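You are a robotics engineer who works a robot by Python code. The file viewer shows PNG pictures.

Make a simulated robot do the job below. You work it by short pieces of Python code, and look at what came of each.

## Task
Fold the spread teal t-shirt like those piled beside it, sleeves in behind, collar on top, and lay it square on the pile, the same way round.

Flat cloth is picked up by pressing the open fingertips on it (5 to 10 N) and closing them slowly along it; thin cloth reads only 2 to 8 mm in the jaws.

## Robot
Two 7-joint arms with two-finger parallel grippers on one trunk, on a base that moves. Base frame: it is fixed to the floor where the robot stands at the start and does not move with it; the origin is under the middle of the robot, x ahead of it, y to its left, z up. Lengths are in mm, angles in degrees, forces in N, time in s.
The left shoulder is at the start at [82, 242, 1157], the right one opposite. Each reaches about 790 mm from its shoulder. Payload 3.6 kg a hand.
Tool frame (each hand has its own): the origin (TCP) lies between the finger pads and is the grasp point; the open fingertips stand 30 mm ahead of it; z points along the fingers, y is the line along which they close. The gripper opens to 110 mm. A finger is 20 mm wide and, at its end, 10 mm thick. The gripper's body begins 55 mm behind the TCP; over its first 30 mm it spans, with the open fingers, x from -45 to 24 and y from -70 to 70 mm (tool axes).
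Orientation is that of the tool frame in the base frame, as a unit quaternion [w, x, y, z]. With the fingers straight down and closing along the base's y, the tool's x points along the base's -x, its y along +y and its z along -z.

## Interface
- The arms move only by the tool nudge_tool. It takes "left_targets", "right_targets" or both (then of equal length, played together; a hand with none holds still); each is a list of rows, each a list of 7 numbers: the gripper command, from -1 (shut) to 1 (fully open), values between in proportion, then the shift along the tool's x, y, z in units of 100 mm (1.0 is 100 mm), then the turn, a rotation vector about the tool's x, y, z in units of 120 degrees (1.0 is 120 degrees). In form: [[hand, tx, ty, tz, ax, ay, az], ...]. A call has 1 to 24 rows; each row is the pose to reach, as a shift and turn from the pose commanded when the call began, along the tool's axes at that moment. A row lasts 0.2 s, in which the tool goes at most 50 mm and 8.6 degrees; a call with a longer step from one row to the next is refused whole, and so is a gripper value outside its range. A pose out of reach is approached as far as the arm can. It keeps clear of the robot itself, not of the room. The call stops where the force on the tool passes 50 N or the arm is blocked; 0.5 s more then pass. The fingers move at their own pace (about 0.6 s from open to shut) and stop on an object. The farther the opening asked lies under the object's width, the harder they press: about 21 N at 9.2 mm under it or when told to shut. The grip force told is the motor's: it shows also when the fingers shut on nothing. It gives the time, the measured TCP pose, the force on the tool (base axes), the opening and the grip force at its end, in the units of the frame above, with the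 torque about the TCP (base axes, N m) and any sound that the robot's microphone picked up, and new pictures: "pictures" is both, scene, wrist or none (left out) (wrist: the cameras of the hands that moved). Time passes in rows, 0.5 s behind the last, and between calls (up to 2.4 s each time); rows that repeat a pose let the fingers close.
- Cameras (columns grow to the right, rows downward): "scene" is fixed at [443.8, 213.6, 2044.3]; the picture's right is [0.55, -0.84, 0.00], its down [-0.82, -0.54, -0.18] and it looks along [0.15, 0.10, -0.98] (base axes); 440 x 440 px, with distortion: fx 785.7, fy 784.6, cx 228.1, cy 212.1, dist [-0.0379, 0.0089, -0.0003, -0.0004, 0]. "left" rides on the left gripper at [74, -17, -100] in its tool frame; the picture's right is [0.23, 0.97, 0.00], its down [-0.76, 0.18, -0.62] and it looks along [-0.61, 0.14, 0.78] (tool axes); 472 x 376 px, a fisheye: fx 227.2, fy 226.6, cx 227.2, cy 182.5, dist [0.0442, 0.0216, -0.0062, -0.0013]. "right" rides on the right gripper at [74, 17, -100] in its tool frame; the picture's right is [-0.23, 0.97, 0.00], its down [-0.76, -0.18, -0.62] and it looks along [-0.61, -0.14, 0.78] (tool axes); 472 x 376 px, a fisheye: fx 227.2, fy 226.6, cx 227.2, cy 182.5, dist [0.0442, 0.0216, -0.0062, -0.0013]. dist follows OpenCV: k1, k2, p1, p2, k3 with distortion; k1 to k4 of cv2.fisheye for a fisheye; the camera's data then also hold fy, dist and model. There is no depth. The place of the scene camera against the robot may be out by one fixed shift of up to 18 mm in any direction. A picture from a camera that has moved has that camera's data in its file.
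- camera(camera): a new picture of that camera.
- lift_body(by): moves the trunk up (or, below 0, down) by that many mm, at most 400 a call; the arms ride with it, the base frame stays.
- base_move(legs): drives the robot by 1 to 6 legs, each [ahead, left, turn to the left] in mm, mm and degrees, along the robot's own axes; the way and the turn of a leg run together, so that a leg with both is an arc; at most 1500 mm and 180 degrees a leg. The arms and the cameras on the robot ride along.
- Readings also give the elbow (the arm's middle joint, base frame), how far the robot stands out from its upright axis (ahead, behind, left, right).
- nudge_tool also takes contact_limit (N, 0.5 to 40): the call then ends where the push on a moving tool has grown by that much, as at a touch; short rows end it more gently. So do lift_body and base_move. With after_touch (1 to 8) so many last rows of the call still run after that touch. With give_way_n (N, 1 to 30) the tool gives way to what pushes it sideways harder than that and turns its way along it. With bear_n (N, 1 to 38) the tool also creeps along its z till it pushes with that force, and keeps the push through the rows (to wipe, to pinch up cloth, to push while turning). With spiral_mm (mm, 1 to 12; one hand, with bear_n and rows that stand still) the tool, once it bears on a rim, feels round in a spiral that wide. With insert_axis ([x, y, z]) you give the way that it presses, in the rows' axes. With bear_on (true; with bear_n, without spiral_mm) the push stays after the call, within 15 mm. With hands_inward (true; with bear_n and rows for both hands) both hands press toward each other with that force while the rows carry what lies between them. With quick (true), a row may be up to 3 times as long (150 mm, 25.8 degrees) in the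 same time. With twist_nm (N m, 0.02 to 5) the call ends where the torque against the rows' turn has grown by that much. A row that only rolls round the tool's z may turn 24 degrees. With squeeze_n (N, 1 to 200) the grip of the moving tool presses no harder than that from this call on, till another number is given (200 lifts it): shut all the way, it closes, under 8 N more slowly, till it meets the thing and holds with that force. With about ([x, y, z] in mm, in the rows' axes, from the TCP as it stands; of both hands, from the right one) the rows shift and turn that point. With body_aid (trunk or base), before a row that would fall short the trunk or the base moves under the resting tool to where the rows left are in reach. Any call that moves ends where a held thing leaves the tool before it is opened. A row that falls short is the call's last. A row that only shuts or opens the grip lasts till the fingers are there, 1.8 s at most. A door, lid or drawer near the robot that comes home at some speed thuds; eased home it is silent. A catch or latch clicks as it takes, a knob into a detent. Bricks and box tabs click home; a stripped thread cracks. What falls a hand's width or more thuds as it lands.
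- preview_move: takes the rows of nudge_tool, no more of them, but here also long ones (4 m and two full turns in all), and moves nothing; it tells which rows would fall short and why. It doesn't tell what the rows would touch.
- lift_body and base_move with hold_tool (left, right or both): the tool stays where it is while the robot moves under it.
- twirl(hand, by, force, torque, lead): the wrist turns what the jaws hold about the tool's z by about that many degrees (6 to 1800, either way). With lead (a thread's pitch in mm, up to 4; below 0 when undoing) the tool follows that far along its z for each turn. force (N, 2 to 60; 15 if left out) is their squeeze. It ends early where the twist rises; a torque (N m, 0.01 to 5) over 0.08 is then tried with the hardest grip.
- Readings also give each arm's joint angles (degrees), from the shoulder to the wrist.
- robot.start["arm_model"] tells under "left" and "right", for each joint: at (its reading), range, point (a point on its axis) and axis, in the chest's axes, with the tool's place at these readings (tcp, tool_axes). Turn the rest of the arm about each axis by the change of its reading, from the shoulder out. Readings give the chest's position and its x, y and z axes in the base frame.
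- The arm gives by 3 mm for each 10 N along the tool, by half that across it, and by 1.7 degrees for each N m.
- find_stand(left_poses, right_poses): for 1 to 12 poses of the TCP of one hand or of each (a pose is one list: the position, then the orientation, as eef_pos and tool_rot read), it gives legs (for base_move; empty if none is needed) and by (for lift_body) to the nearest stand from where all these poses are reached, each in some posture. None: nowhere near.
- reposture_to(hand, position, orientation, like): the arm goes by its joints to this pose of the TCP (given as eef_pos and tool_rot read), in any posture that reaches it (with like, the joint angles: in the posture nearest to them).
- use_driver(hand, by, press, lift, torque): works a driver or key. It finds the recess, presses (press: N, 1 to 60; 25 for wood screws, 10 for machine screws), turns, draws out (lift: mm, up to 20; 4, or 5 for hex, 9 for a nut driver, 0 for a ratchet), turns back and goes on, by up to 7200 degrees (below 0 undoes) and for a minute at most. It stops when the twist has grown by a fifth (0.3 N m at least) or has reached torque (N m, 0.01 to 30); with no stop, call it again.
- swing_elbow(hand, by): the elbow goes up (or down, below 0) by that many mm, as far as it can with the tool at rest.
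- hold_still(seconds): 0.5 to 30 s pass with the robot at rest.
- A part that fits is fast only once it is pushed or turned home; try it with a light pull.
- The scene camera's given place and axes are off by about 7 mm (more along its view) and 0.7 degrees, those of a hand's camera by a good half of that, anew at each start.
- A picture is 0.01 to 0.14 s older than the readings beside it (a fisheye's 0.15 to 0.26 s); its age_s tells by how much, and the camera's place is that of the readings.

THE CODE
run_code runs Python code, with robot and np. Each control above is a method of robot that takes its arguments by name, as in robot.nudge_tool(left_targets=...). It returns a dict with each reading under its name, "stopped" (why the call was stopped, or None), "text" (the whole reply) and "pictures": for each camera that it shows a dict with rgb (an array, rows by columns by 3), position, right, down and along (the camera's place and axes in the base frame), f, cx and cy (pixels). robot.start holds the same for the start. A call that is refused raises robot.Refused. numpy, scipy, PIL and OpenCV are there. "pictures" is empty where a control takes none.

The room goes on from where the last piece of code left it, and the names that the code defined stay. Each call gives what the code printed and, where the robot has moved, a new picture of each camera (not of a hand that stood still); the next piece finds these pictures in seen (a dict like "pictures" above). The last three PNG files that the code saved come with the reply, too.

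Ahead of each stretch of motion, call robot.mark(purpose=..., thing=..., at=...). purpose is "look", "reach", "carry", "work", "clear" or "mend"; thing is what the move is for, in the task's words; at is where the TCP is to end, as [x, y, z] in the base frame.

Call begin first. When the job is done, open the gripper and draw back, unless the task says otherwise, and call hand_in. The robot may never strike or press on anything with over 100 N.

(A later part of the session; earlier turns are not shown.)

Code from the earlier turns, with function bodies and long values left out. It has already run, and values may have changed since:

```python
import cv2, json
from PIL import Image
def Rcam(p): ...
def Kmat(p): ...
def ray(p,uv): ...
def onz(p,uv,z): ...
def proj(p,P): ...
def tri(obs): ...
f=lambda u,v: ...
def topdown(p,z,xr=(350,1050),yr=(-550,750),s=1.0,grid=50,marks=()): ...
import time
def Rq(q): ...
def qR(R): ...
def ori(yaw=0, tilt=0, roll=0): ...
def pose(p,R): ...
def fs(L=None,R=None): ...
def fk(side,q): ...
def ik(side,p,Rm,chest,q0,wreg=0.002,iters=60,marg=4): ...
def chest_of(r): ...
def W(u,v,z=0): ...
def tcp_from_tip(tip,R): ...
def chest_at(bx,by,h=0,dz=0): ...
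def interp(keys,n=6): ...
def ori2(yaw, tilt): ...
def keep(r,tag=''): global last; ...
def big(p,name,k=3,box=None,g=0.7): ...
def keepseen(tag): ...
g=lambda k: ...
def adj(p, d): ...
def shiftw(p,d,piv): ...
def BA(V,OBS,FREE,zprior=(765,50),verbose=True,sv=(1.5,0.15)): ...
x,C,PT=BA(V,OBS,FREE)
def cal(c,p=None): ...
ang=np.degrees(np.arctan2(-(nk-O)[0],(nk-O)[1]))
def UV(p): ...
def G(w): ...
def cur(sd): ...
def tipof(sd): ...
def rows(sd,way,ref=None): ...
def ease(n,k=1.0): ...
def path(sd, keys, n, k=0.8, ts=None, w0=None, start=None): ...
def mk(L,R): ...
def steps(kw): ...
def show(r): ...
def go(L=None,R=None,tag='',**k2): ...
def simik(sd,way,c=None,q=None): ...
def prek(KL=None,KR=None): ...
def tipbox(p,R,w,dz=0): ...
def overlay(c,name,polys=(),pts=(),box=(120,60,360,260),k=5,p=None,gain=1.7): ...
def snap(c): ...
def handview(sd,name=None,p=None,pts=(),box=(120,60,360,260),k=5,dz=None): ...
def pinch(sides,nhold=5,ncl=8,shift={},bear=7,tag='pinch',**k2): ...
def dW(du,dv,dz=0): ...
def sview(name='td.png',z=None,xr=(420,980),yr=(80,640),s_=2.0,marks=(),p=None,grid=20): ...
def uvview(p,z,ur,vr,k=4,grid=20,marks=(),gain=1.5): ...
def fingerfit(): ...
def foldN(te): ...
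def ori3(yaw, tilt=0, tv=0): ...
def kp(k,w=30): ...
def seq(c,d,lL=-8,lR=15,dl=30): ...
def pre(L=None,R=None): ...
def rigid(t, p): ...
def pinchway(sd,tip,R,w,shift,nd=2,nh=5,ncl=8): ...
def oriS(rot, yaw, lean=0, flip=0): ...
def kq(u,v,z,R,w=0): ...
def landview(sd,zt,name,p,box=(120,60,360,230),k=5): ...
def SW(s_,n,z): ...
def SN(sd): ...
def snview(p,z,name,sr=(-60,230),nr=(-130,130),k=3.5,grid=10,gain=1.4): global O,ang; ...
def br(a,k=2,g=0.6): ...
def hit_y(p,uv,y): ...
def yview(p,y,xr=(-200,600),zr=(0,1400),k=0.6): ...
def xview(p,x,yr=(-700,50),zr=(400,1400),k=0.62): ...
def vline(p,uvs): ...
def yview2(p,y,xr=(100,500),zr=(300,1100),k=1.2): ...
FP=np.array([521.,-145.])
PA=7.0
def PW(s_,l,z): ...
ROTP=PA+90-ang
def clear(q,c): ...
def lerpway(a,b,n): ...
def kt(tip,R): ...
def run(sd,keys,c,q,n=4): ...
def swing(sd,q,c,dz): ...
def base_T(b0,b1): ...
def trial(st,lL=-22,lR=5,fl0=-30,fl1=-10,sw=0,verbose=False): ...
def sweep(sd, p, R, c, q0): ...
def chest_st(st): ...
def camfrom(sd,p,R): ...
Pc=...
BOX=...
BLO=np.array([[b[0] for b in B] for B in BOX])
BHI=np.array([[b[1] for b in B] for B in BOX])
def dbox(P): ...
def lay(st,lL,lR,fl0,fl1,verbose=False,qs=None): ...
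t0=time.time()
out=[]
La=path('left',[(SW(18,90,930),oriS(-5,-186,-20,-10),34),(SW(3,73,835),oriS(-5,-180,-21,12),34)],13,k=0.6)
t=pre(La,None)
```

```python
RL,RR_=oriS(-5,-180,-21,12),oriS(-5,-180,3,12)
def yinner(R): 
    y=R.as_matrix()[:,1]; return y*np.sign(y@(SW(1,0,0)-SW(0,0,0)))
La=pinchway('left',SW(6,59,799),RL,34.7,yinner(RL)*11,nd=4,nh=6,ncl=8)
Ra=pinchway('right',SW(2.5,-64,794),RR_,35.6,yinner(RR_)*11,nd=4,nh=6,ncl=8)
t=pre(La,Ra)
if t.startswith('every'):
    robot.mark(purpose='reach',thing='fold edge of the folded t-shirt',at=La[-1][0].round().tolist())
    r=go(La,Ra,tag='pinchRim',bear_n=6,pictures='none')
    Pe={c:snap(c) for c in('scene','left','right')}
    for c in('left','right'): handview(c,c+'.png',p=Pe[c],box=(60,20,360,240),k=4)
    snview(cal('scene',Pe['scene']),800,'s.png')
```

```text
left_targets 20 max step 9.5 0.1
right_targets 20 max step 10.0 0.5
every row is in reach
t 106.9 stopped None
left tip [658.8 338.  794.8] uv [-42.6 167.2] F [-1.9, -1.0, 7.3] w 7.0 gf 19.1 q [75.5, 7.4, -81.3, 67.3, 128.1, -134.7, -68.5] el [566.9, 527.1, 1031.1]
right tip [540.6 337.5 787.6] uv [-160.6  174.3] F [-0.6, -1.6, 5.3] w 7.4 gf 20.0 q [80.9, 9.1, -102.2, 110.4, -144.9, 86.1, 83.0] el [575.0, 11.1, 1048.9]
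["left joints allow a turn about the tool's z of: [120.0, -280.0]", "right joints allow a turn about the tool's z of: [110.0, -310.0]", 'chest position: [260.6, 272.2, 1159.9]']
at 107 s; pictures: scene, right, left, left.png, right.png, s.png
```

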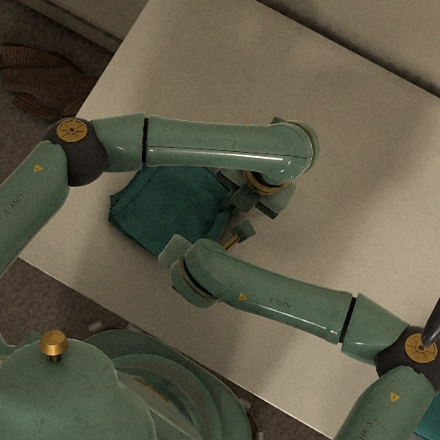

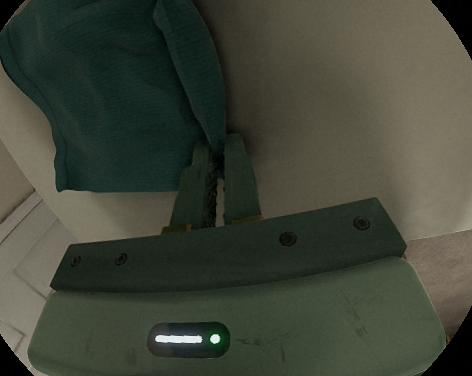

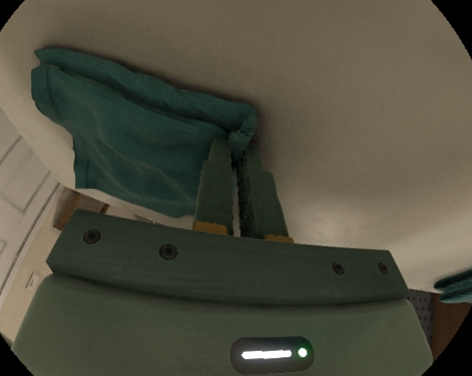

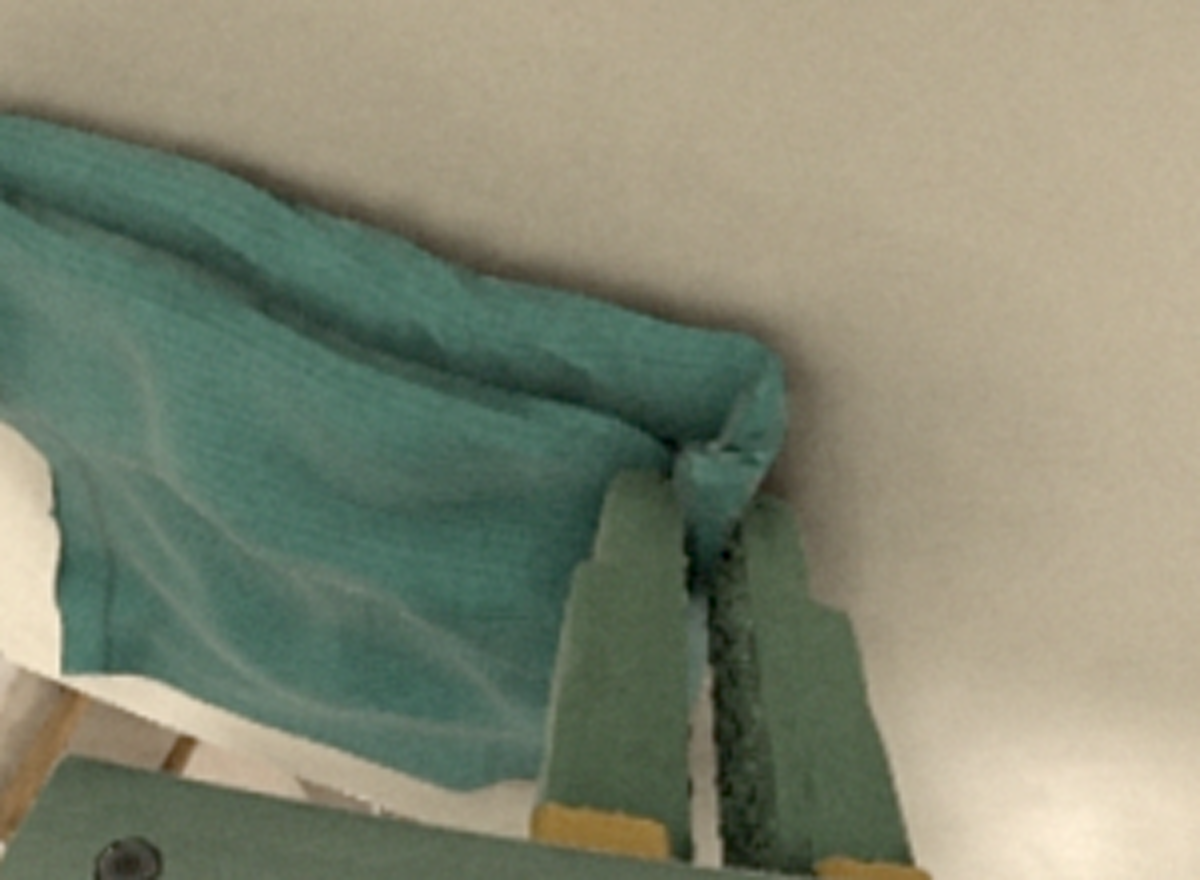

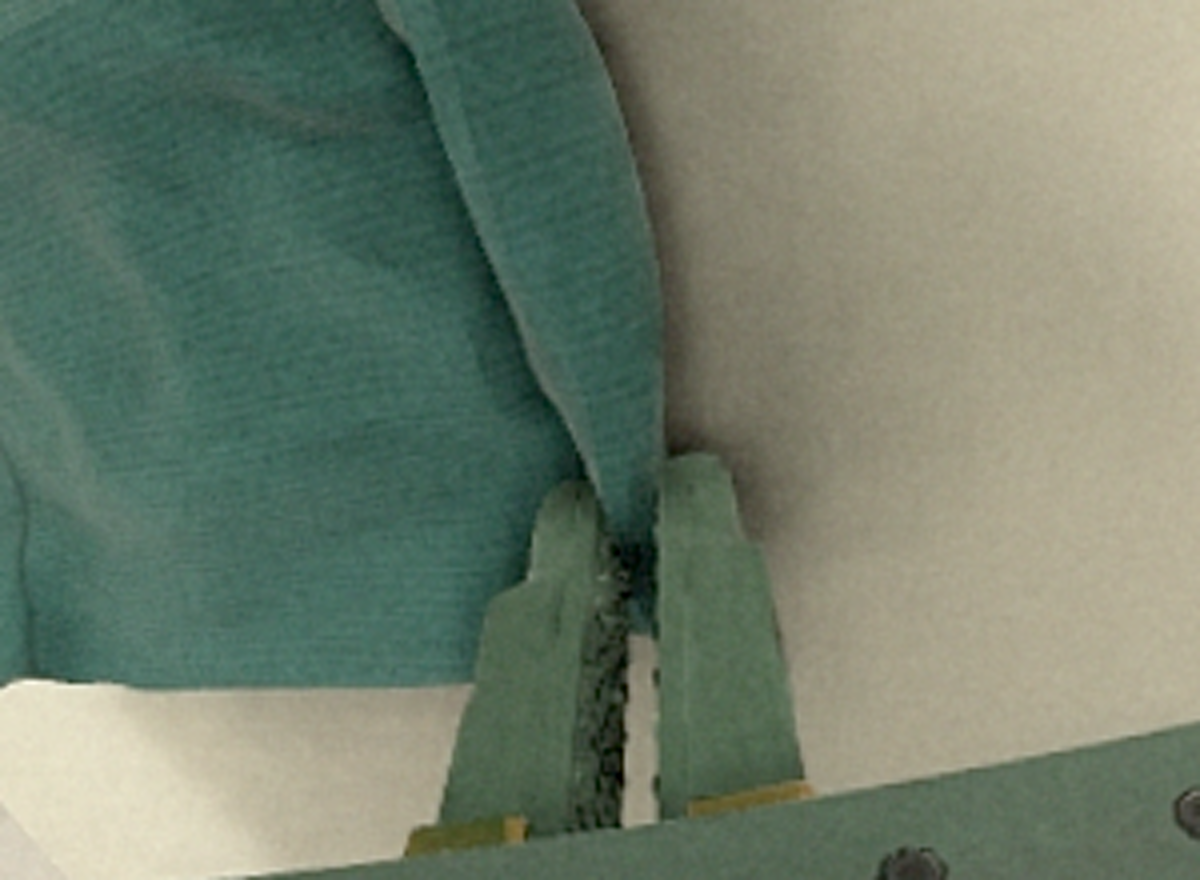

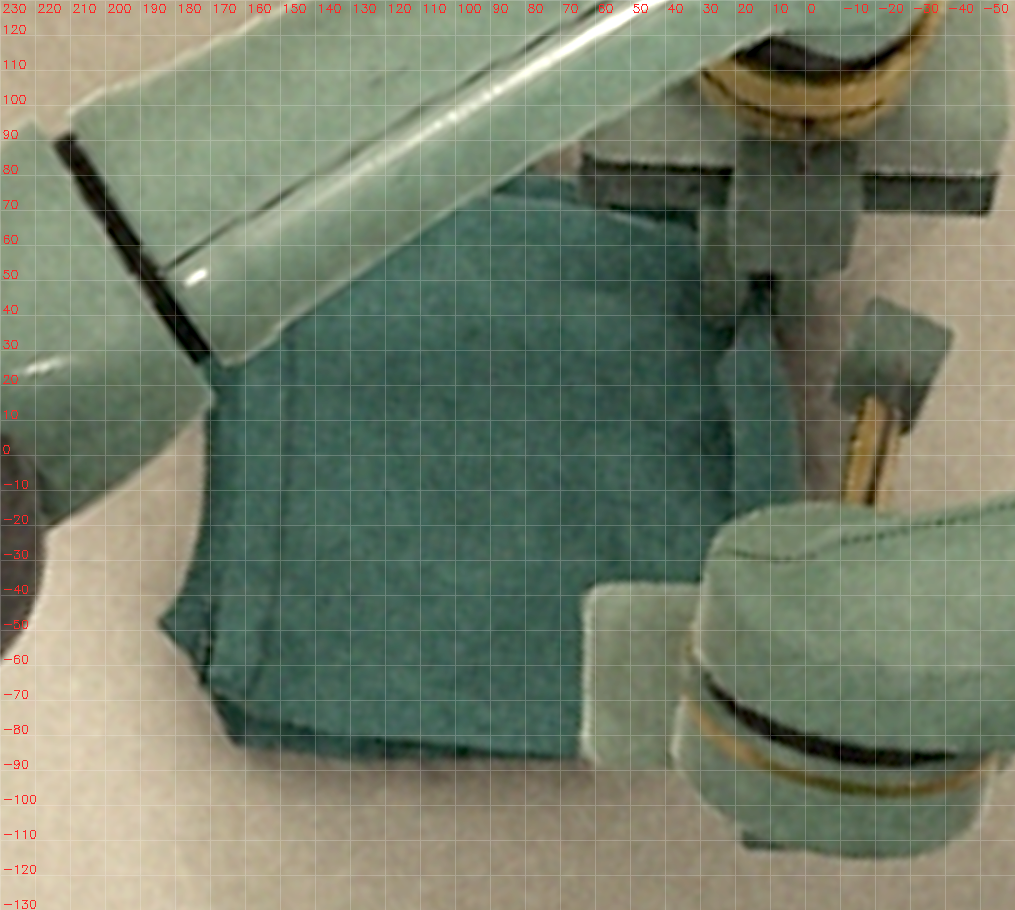

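```python
print(SN('left'),SN('right'),np.linalg.norm(tipof('left')-tipof('right')))
GRIP={sd:(tipof(sd),cur(sd)[1]) for sd in('left','right')}
robot.mark(purpose='carry',thing='folded t-shirt',at=(cur('left')[0]+[0,0,280]).round().tolist())
r=keep(robot.lift_body(by=280),'lift'); show(r); print(r['chest axes'],r['stands out'],r['trunk travel left (down, up)'])
Pf={c:snap(c) for c in('scene','left','right')}
for c in('left','right'): handview(c,c+'.png',p=Pf[c],box=(60,0,420,240),k=3)
```

```text
(np.float64(17.621830794194913), np.float64(54.56786573985311)) (np.float64(14.861662110746716), np.float64(-63.58385289140089)) 118.40282750164398
t 111.0 stopped None
left tip [ 659.4  339.3 1071.1] uv [-41.9 168.5] F [-0.5, 0.5, -0.6] w 7.0 gf 18.9 q [66.2, -3.5, -71.7, 41.1, 116.0, -136.3, -84.7] el [508.8, 468.1, 1319.0]
right tip [ 540.9  338.3 1064.9] uv [-160.2  175.1] F [0.0, -0.5, 0.0] w 7.4 gf 19.5 q [70.0, 9.8, -97.6, 99.9, -141.1, 84.7, 71.1] el [515.0, 7.1, 1326.2]
['chest position: [204.9, 272.7, 1440.0]']
[[0.9999, 0.0019, -0.0148], [-0.0019, 1.0, -0.0001], [0.0148, 0.0001, 0.9999]] [600.0, 330.0, 300.0, 320.0] [-553.0, 210.0]
at 112 s; pictures: scene, right, left, left.png, right.png
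```

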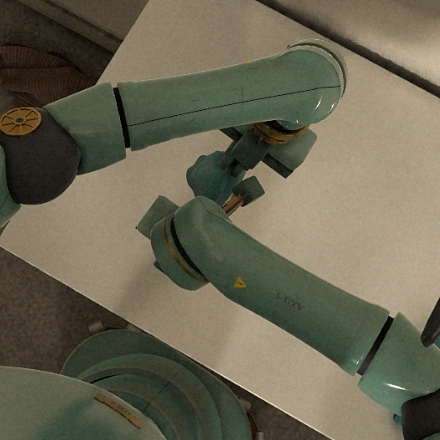

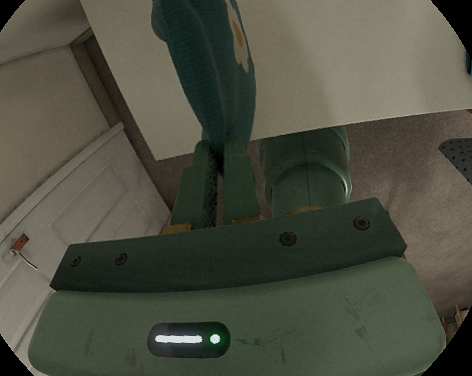

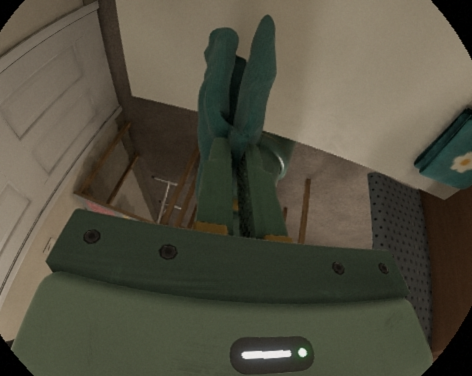

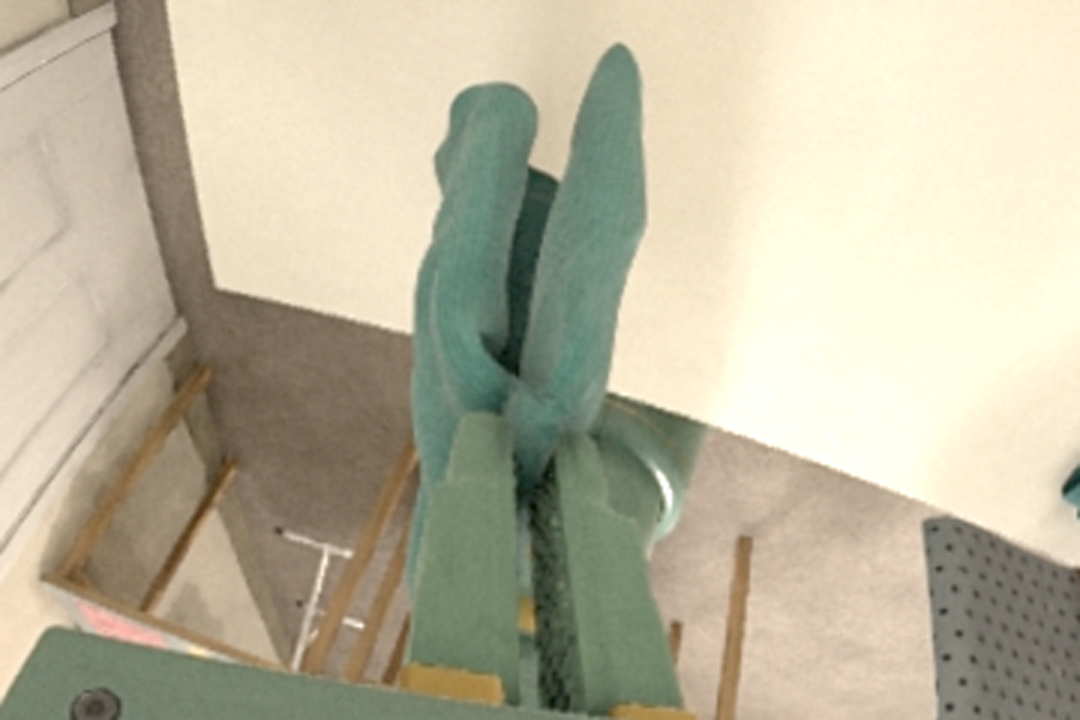

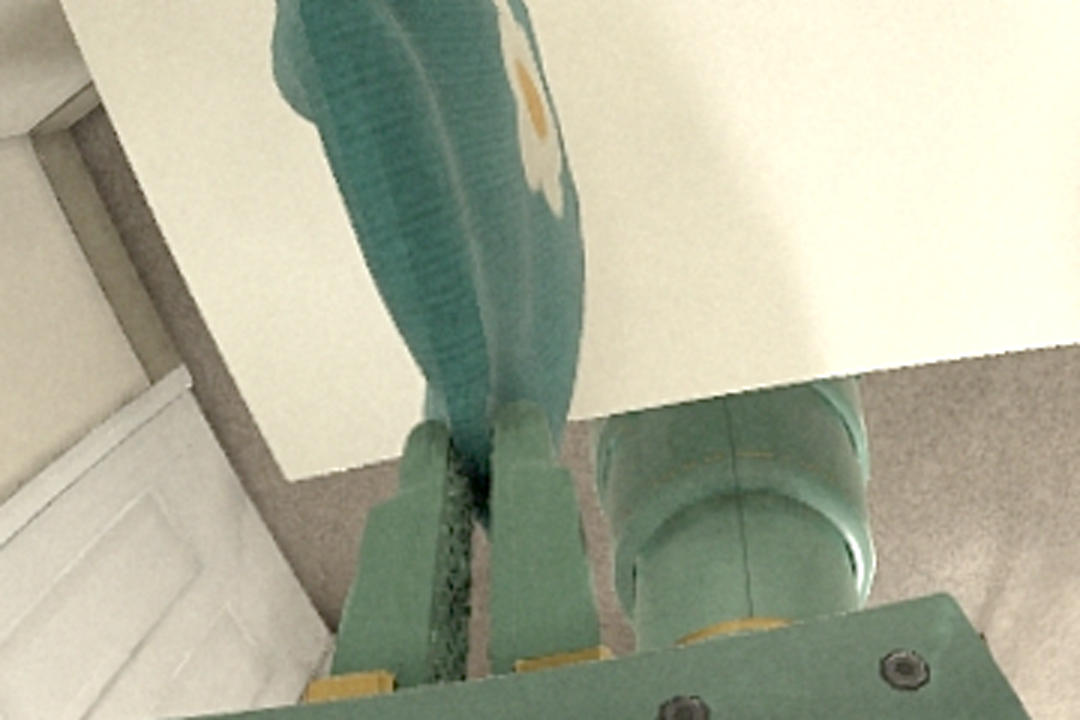

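```python
pL=cal('left',Pf['left']); f3=lambda u,v:(60+(u+.5)/3-.5,(v+.5)/3-.5)
print('rack feet',onz(pL,[f3(745,538),f3(678,622),f3(208,368),f3(235,460),f3(412,445),f3(280,530)],0).round())
B0=last['robot x, y, heading']
SEP=np.linalg.norm((tipof('left')-tipof('right'))[:2]); print(SEP,SN('left'),SN('right'))
DZ={'left':2.5,'right':-2.5}
def lay2(st,fl0=-20,fl1=-5,verbose=False,lL=-21,lR=3):
    c1=chest_st(st); T=base_T(B0,st); res={}
    for sd,sg,le in(('left',1,lL),('right',-1,lR)):
        q=np.array(last[sd+'_joint angles']); k=T(*cur(sd))
        m0=(T(*cur('left'))[0]+T(*cur('right'))[0])/2; m0[2]=1068; m1=PW(185,0,1055); r0=-4.8+st[2]-B0[2]; ks=[k]
        for t in(0.25,0.5,0.75,1):
            rot=r0+(ROTP-r0)*t; a=np.radians(ang+rot)
            ks.append(kt(m0+(m1-m0)*t+sg*59*np.array([np.cos(a),np.sin(a),0]),oriS(rot,-180,le,12+(fl0-12)*t)))
        ks+=[kt(PW(90,sg*59,950),oriS(ROTP,-180,le,(fl0+fl1)/2)),kt(PW(12,sg*59,838),oriS(ROTP,-180,le,fl1)),kt(PW(-20,sg*59,850),oriS(ROTP,-180,le,fl1+5))]
        b=run(sd,ks,c1,q,3); res[sd]=round(max(x[0] for x in b))
        if sd=='right': res['clear']=round(min(clear(x[1],c1) for x in b))
        else: res['q2']=round(min(x[1][1] for x in b))
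        if verbose:
            for x in b[2::3]: print(sd,round(x[0],1),x[1],x[2])
    return res
out=[]
for bx in(200,230,260):
    for by in(170,200,230,260):
      for h in(-20,-27,-34,-41):
        o=lay2((bx,by,h,0)); out.append(((bx,by,h),o))
out.sort(key=lambda a:-(a[1]['clear']-10*max(a[1]['left'],a[1]['right'])))
for o in out[:16]: print(o)
```

```text
rack feet [[ -584.  -286.     0.]
 [-1107.  -315.     0.]
 [ -665.  1304.     0.]
 [-1089.  1270.     0.]
 [ -701.   655.     0.]
 [-1450.  1130.     0.]]
118.50817953917515 (np.float64(18.94687122255163), np.float64(55.20367456344146)) (np.float64(15.669401391698436), np.float64(-63.259175348238514))
((260, 230, -34), {'left': 0, 'q2': -14, 'right': 0, 'clear': 46})
((260, 200, -34), {'left': 0, 'q2': -6, 'right': 0, 'clear': 38})
((260, 200, -41), {'left': 0, 'q2': 0, 'right': 0, 'clear': 38})
((200, 200, -27), {'left': 0, 'q2': -16, 'right': 0, 'clear': 37})
((230, 230, -34), {'left': 0, 'q2': -14, 'right': 1, 'clear': 47})
((230, 200, -34), {'left': 0, 'q2': -5, 'right': 0, 'clear': 36})
((230, 200, -27), {'left': 0, 'q2': -15, 'right': 0, 'clear': 35})
((260, 170, -41), {'left': 0, 'q2': 0, 'right': 0, 'clear': 33})
((260, 200, -27), {'left': 0, 'q2': -14, 'right': 0, 'clear': 31})
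((230, 170, -34), {'left': 0, 'q2': -1, 'right': 0, 'clear': 27})
((260, 170, -20), {'left': 0, 'q2': -14, 'right': 0, 'clear': 26})
((260, 170, -34), {'left': 0, 'q2': -1, 'right': 0, 'clear': 25})
((200, 170, -27), {'left': 0, 'q2': -6, 'right': 0, 'clear': 24})
((230, 170, -27), {'left': 0, 'q2': -6, 'right': 0, 'clear': 20})
((200, 170, -20), {'left': 0, 'q2': -17, 'right': 0, 'clear': 18})
((230, 170, -20), {'left': 0, 'q2': -14, 'right': 0, 'clear': 17})
at 112 s; pictures: none, as the robot has not moved
```

```python
robot.mark(purpose='carry',thing='folded t-shirt',at=[670,30,1100])
r=keep(robot.base_move(legs=[[60,-34,-33]]),'stand2'); show(r); print(r['robot x, y, heading'],r['stands out'])
Pg={c:snap(c) for c in('scene','left','right')}
```

```text
t 114.1 stopped None
left tip [ 669.5   27.5 1072. ] uv [ -51.8 -143.3] F [-0.2, 0.1, -0.4] w 6.6 gf 18.6 q [66.2, -3.5, -71.8, 41.3, 116.2, -136.4, -84.4] el [613.9, 218.0, 1319.9]
right tip [ 569.8   91.2 1065.3] uv [-147.3  -73.3] F [-0.3, -0.2, -0.2] w 7.0 gf 19.2 q [70.1, 9.8, -97.6, 100.0, -141.0, 84.7, 71.0] el [366.9, -172.1, 1325.8]
['chest position: [252.5, 220.2, 1440.4]']
[248.0, 226.1, -33.0] [600.0, 290.0, 300.0, 320.0]
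at 115 s; pictures: scene, right, left
```

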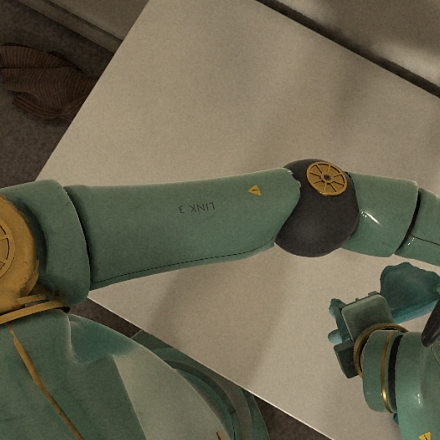

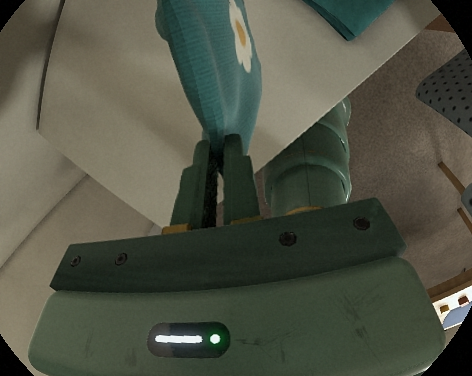

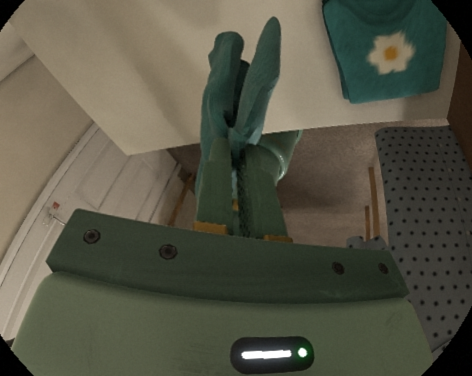

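```python
def pview(p,z,sr=(-50,270),lr=(-140,140),k=2.6,grid=20,gain=1.5,marks=()):
    # pile frame: s up, l to the left
    ss=np.arange(sr[1],sr[0],-1/k); ls=np.arange(lr[1],lr[0],-1/k); S_,L_=np.meshgrid(ss,ls,indexing='ij'); a=np.radians(PA)
    X=FP[0]+S_*np.cos(a)-L_*np.sin(a); Y=FP[1]+S_*np.sin(a)+L_*np.cos(a)
    uv=proj(p,np.c_[X.ravel(),Y.ravel(),np.full(X.size,z)]).astype(np.float32)
    im=cv2.remap(np.ascontiguousarray(p['rgb']),uv[:,0].reshape(X.shape),uv[:,1].reshape(X.shape),cv2.INTER_CUBIC)
    im=(255*(np.clip(im/255.*gain,0,1))**0.75).astype(np.uint8); ov=im.copy()
    gs=range(int(np.ceil(sr[0]/grid))*grid,int(sr[1])+1,grid); gl=range(int(np.ceil(lr[0]/grid))*grid,int(lr[1])+1,grid)
    for u in gs: r=int(round((sr[1]-u)*k)); cv2.line(ov,(0,r),(im.shape[1],r),(255,255,255),1)
    for v in gl: c=int(round((lr[1]-v)*k)); cv2.line(ov,(c,0),(c,im.shape[0]),(255,255,255),1)
    im=cv2.addWeighted(ov,0.2,im,0.8,0)
    for u in gs: cv2.putText(im,str(u),(2,int(round((sr[1]-u)*k))-2),0,0.4,(255,40,40),1)
    for v in gl: cv2.putText(im,str(v),(int(round((lr[1]-v)*k))+2,12),0,0.4,(255,40,40),1)
    for m in marks: cv2.drawMarker(im,(int(round((lr[1]-m[1])*k)),int(round((sr[1]-m[0])*k))),(255,255,0),cv2.MARKER_CROSS,10,1)
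    return im
Image.fromarray(np.hstack([pview(v,816,k=2.2) for v in(C['R0'],cal('left',Pc['left']),cal('left',Pg['left']))])).save('a.png')
def PL(p):
    a=np.radians(PA); d=np.array(p[:2])-FP; return np.array([d[0]*np.cos(a)+d[1]*np.sin(a),-d[0]*np.sin(a)+d[1]*np.cos(a),p[2]])
tl,tr=tipof('left'),tipof('right'); m0=(tl+tr)/2; r0=np.degrees(np.arctan2(*(tl-tr)[[1,0]]))-ang; print(m0,r0,ROTP)
ROT0=-4.8-33.2
def both(m,rot,fl,dz=3,half=59.3):
    a=np.radians(ang+rot+DSK); d=np.array([np.cos(a),np.sin(a),0])
    return kt(m+half*d+[0,0,dz],oriS(rot,-180,-21,fl)),kt(m-half*d-[0,0,dz],oriS(rot,-180,3,fl))
DSK=r0-ROT0; print('skew of the grips',DSK)
m1=PW(205,0,1052); La=[];Ra=[]
for t in ease(24,0.35):
    m=m0+(m1-m0)*t+np.array([25,10,0])*np.sin(np.pi*t); a,b=both(m,ROT0+(ROTP-ROT0)*t,12+(-20-12)*t); La.append(a);Ra.append(b)
t=pre(La,Ra); c1=chest_of(last)
for sd,w in(('left',La),('right',Ra)):
    o=simik(sd,w)
    for e,q,el in o[3::5]: print(sd,round(e,1),q,el,round(clear(q,c1)) if sd=='right' else '')
```

```text
[ 619.6   59.4 1068.6] -36.255916696989296 93.32519446901473
skew of the grips 1.7440833030107044
left_targets 24 max step 9.4 6.8
right_targets 24 max step 16.6 6.8
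every row is in reach
left 0.2 [  68.2   -3.4  -67.    29.2  113.1 -126.5  -87.2] [ 619.2  216.1 1331.4] 
left 0.0 [  65.5    7.2  -62.9   38.   112.4 -111.3  -73. ] [ 649.4  266.  1318.7] 
left 0.0 [ 58.1  20.1 -62.8  64.2  99.1 -88.  -43.7] [ 664.6  339.6 1288.4] 
left 0.0 [ 54.4  20.8 -67.7  79.7  71.7 -77.8  -0.1] [ 655.7  348.2 1270.4] 
left 0.0 [ 53.3  10.1 -70.4  77.2  54.4 -88.2  35. ] [ 628.1  297.5 1258.2] 
right 0.0 [  74.7    9.6 -100.2   92.1 -130.6   82.7   46.2] [ 374.7 -175.7 1348.5] 121
right 0.0 [  80.4    7.5 -105.9   78.9 -121.3   80.8    6.5] [ 387.  -170.8 1375.5] 136
right 0.0 [  82.4    7.  -110.1   66.8 -117.    73.8  -34. ] [ 389.7 -169.9 1384.3] 140
right 0.0 [  80.     8.5 -108.3   54.4 -109.9   62.9  -74.9] [ 383.1 -175.1 1372.6] 130
right 0.1 [  75.2    4.7 -100.5   33.1  -96.9   60.4 -121.1] [ 390.6 -154.2 1350.7] 146
at 116 s; pictures: scene, a.png
```

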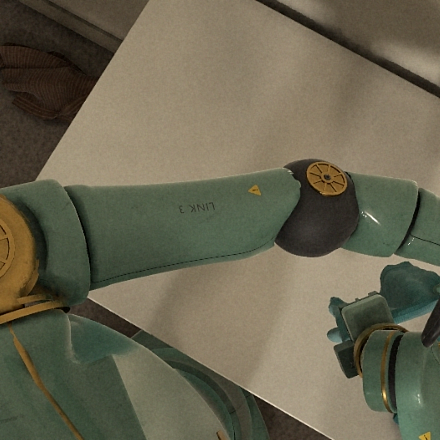

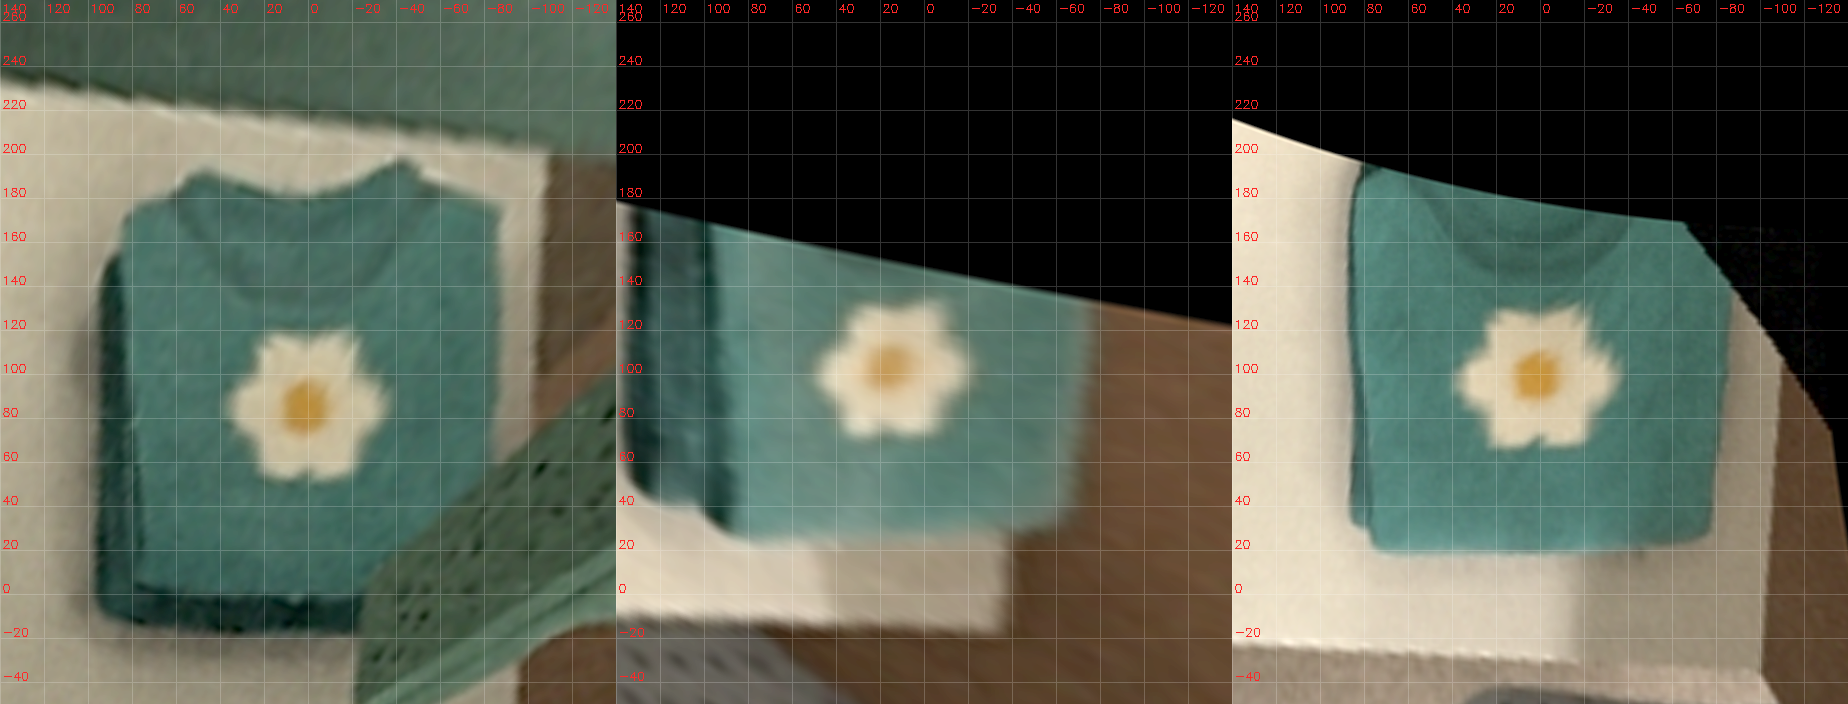

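```python
ZP=812.
ROTE=ROTP-DSK*0.5
def swingpath(sE,flE):
    m1=PW(sE,0,1045); La=[];Ra=[]
    for t in ease(24,0.35):
        m=m0+(m1-m0)*t+np.array([15,10,0])*np.sin(np.pi*t); a,b=both(m,ROT0+(ROTE-ROT0)*t,12+(flE-12)*t); La.append(a);Ra.append(b)
    return La,Ra
for sE,flE,flF in((240,-35,-30),(240,-40,-20),(240,-30,-10)):
    La,Ra=swingpath(sE,flE)
    ex=[both(PW(s_,0,ZP+h),ROTE,fl) for s_,h,fl in((228,190,flE),(195,150,flE),(110,85,(flE+flF)/2),(16,22,flF),(-25,30,flF+5))]
    print(sE,flE,flF,robot.preview_move(**mk(La[3::4]+[e[0] for e in ex],Ra[3::4]+[e[1] for e in ex]))['text'][:300])
    for i,(sd,w) in enumerate((('left',La),('right',Ra))):
        o=simik(sd,w); b=run(sd,[w[-1]]+[e[i] for e in ex],c1,o[-1][1],3)
        for e,q,el in [o[-1]]+b[2::3]: print('  ',sd,round(e,1),q,el,round(clear(q,c1)) if sd=='right' else '')
```

```text
240 -35 -30 left hand would fall short: row 10, 11 (row 10: the arm would meet the robot's body; short by 59.0 mm and 1.0 degrees; the last pose is in reach with the trunk moved by -100.0 mm; with body_aid the robot looks for a place from which the rows are in reach)
   left 0.0 [ 44.8   6.6 -62.5  74.4  30.8 -87.5  27.5] [ 596.2  296.7 1224.7] 
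   left 0.0 [ 43.    4.7 -65.9  68.2  25.6 -80.4  28.9] [ 583.6  292.1 1216.3] 
   left 0.0 [ 40.    1.3 -69.4  63.   19.8 -76.4  32.8] [ 561.6  283.3 1204.5] 
   left 0.0 [ 34.1  -7.7 -74.9  51.4  11.3 -70.5  41. ] [ 508.4  259.1 1189.1] 
   left 9.4 [ 31.2 -20.  -90.   31.    8.7 -59.2  53.5] [ 447.3  221.7 1195.9] 
   left 6.5 [ 30.1 -20.  -90.   36.7  13.6 -63.2  53.9] [ 443.6  224.1 1193.3] 
   right 0.0 [  71.1    7.1  -97.8   36.2  -90.7   40.1 -118.1] [ 377.6 -161.5 1330.6] 135
   right 0.1 [  65.6    4.2  -94.6   28.   -87.4   37.8 -126.7] [ 377.1 -142.  1304.4] 129
   right 0.3 [  61.5    9.3  -95.5   34.6  -88.6   32.2 -123.4] [ 352.4 -159.3 1284.5] 94
   right 0.0 [  55.6   20.2 -100.1   47.8  -93.8   23.6 -113.4] [ 298.1 -194.  1261.5] 35
   right 0.2 [  47.2   27.8 -100.3   52.1  -92.7   16.6 -115.7] [ 244.4 -206.  1236.7] -23
   right 0.1 [  51.5   34.1 -107.7   63.3 -108.6   19.1  -95.8] [ 227.1 -233.1 1259.8] -29
240 -40 -20 left hand would fall short: row 10, 11 (row 10: the arm would meet the robot's body; short by 36.0 mm and 3.0 degrees; the last pose is in reach with the trunk moved by -100.0 mm; with body_aid the robot looks for a place from which the rows are in reach)
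   left 0.0 [ 41.2   4.5 -59.7  74.4  21.7 -87.7  25.9] [ 579.4  295.  1211.4] 
   left 0.0 [ 39.8   2.8 -63.4  67.7  16.7 -80.7  28.3] [ 567.8  290.4 1205.1] 
   left 0.0 [ 37.   -0.7 -67.   61.7  10.9 -76.8  32.9] [ 545.7  281.1 1195.6] 
   left 0.0 [ 32.3  -7.5 -69.5  52.6  10.7 -69.5  36.3] [ 504.6  263.5 1184.9] 
   left 0.2 [ 29.4 -19.1 -73.6  31.9   8.8 -53.9  38.7] [ 450.8  225.8 1193.4] 
   left 0.2 [ 26.4 -18.4 -71.8  39.4  12.4 -58.8  38. ] [ 443.4  235.5 1185.1] 
   right 0.0 [  71.    10.7 -100.9   42.3  -87.1   31.2 -114.1] [ 365.3 -177.  1329.2] 115
   right 0.1 [  65.     8.4  -97.    35.1  -83.3   29.4 -123.8] [ 362.8 -159.8 1300.6] 111
   right 0.3 [  60.5   12.3  -96.8   39.   -83.4   24.4 -123.6] [ 340.  -170.3 1280.2] 80
   right 0.0 [  58.5   18.6 -105.9   46.5  -89.4   24.7 -112.9] [ 309.6 -192.2 1270.4] 48
   right 0.0 [  54.3   22.8 -111.5   48.6  -92.    26.  -110.3] [ 280.6 -200.5 1254.1] 12
   right 0.0 [  58.9   28.2 -118.4   59.7 -100.2   28.1  -98. ] [ 267.3 -226.6 1276.6] 4
240 -30 -10 every row is in reach
   left 0.0 [ 48.4   8.4 -65.1  73.9  39.3 -86.2  28.3] [ 611.3  298.2 1238.5] 
   left 0.0 [ 46.2   6.4 -68.3  68.1  34.  -79.1  28.8] [ 597.8  293.3 1228. ] 
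   left 0.0 [ 42.9   3.  -71.5  63.6  28.1 -75.1  32.3] [ 575.9  284.9 1214.1] 
   left 0.0 [ 37.5  -3.5 -73.8  55.1  28.1 -66.8  33.6] [ 535.4  268.2 1196.9] 
   left 0.1 [ 33.1 -14.5 -76.9  36.6  27.8 -51.4  31.1] [ 479.5  234.9 1194.3] 
   left 0.2 [ 30.8 -14.1 -75.7  42.5  30.8 -55.4  32.1] [ 473.1  241.5 1187.7] 
   right 0.1 [  71.3    1.3  -95.6   25.5  -91.8   49.  -125.3] [ 395.3 -134.7 1333.1] 147
   right 1.7 [  66.    -4.7  -91.3   11.1  -87.2   47.  -137.7] [ 401.4  -99.7 1310. ] 147
   right 0.0 [  62.3    4.6  -94.2   26.5  -90.5   40.1 -127.5] [ 369.2 -139.3 1288.7] 116
   right 0.0 [  58.9   12.4 -101.7   36.9  -96.    41.3 -118.1] [ 334.5 -167.9 1270.8] 72
   right 0.0 [  53.9   16.6 -106.4   39.   -98.2   42.9 -116.5] [ 304.6 -176.4 1249. ] 35
   right 0.0 [  57.3   23.2 -111.8   51.7 -103.7   45.8 -107.3] [ 286.5 -207.2 1266.7] 24
at 116 s; pictures: scene
```

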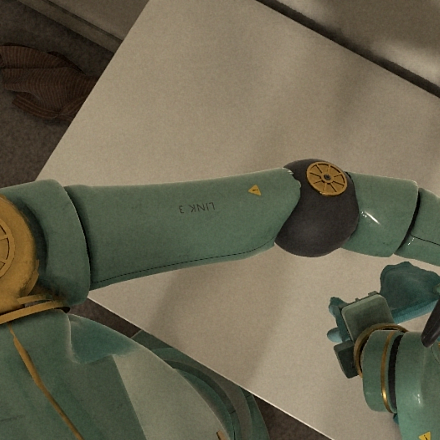

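```python
La,Ra=swingpath(235,-34)
t=pre(La,Ra)
if t.startswith('every'):
    robot.mark(purpose='carry',thing='folded t-shirt',at=La[-1][0].round().tolist())
    r=go(La,Ra,tag='overPile',pictures='none')
    Ph={c:snap(c) for c in('scene','left','right')}
    for c in('left','right'): big(Ph[c],c+'.png',3,(0,0,472,280),g=0.6)
    Image.fromarray(np.hstack([pview(cal(c,Ph[c]),ZP,k=2.6,sr=(-50,300)) for c in('left','right')])).save('a.png')
    print(PL(tipof('left')),PL(tipof('right')))
```

```text
left_targets 24 max step 9.1 6.9
right_targets 24 max step 16.8 6.9
every row is in reach
t 121.4 stopped None
left tip [ 746.2  -57.6 1048.4] uv [  19.3 -233.2] F [0.6, -2.0, -0.7] w 6.2 gf 17.6 q [43.8, 6.1, -60.8, 75.0, 30.9, -87.9, 26.3] el [591.8, 297.9, 1222.0]
right tip [ 762.2 -173.8 1041.6] uv [  27.8 -350.2] F [-1.0, 1.8, -0.2] w 6.6 gf 17.8 q [71.4, 8.2, -98.6, 38.3, -91.8, 40.7, -116.2] el [373.9, -166.1, 1332.9]
["left joints allow a turn about the tool's z of: [240.0, -110.0]", "right joints allow a turn about the tool's z of: [290.0, -50.0]", 'chest position: [252.0, 220.7, 1441.2]']
[ 234.2   59.3 1048.4] [ 235.9  -58.  1041.6]
at 122 s; pictures: scene, right, left, left.png, right.png, a.png
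```

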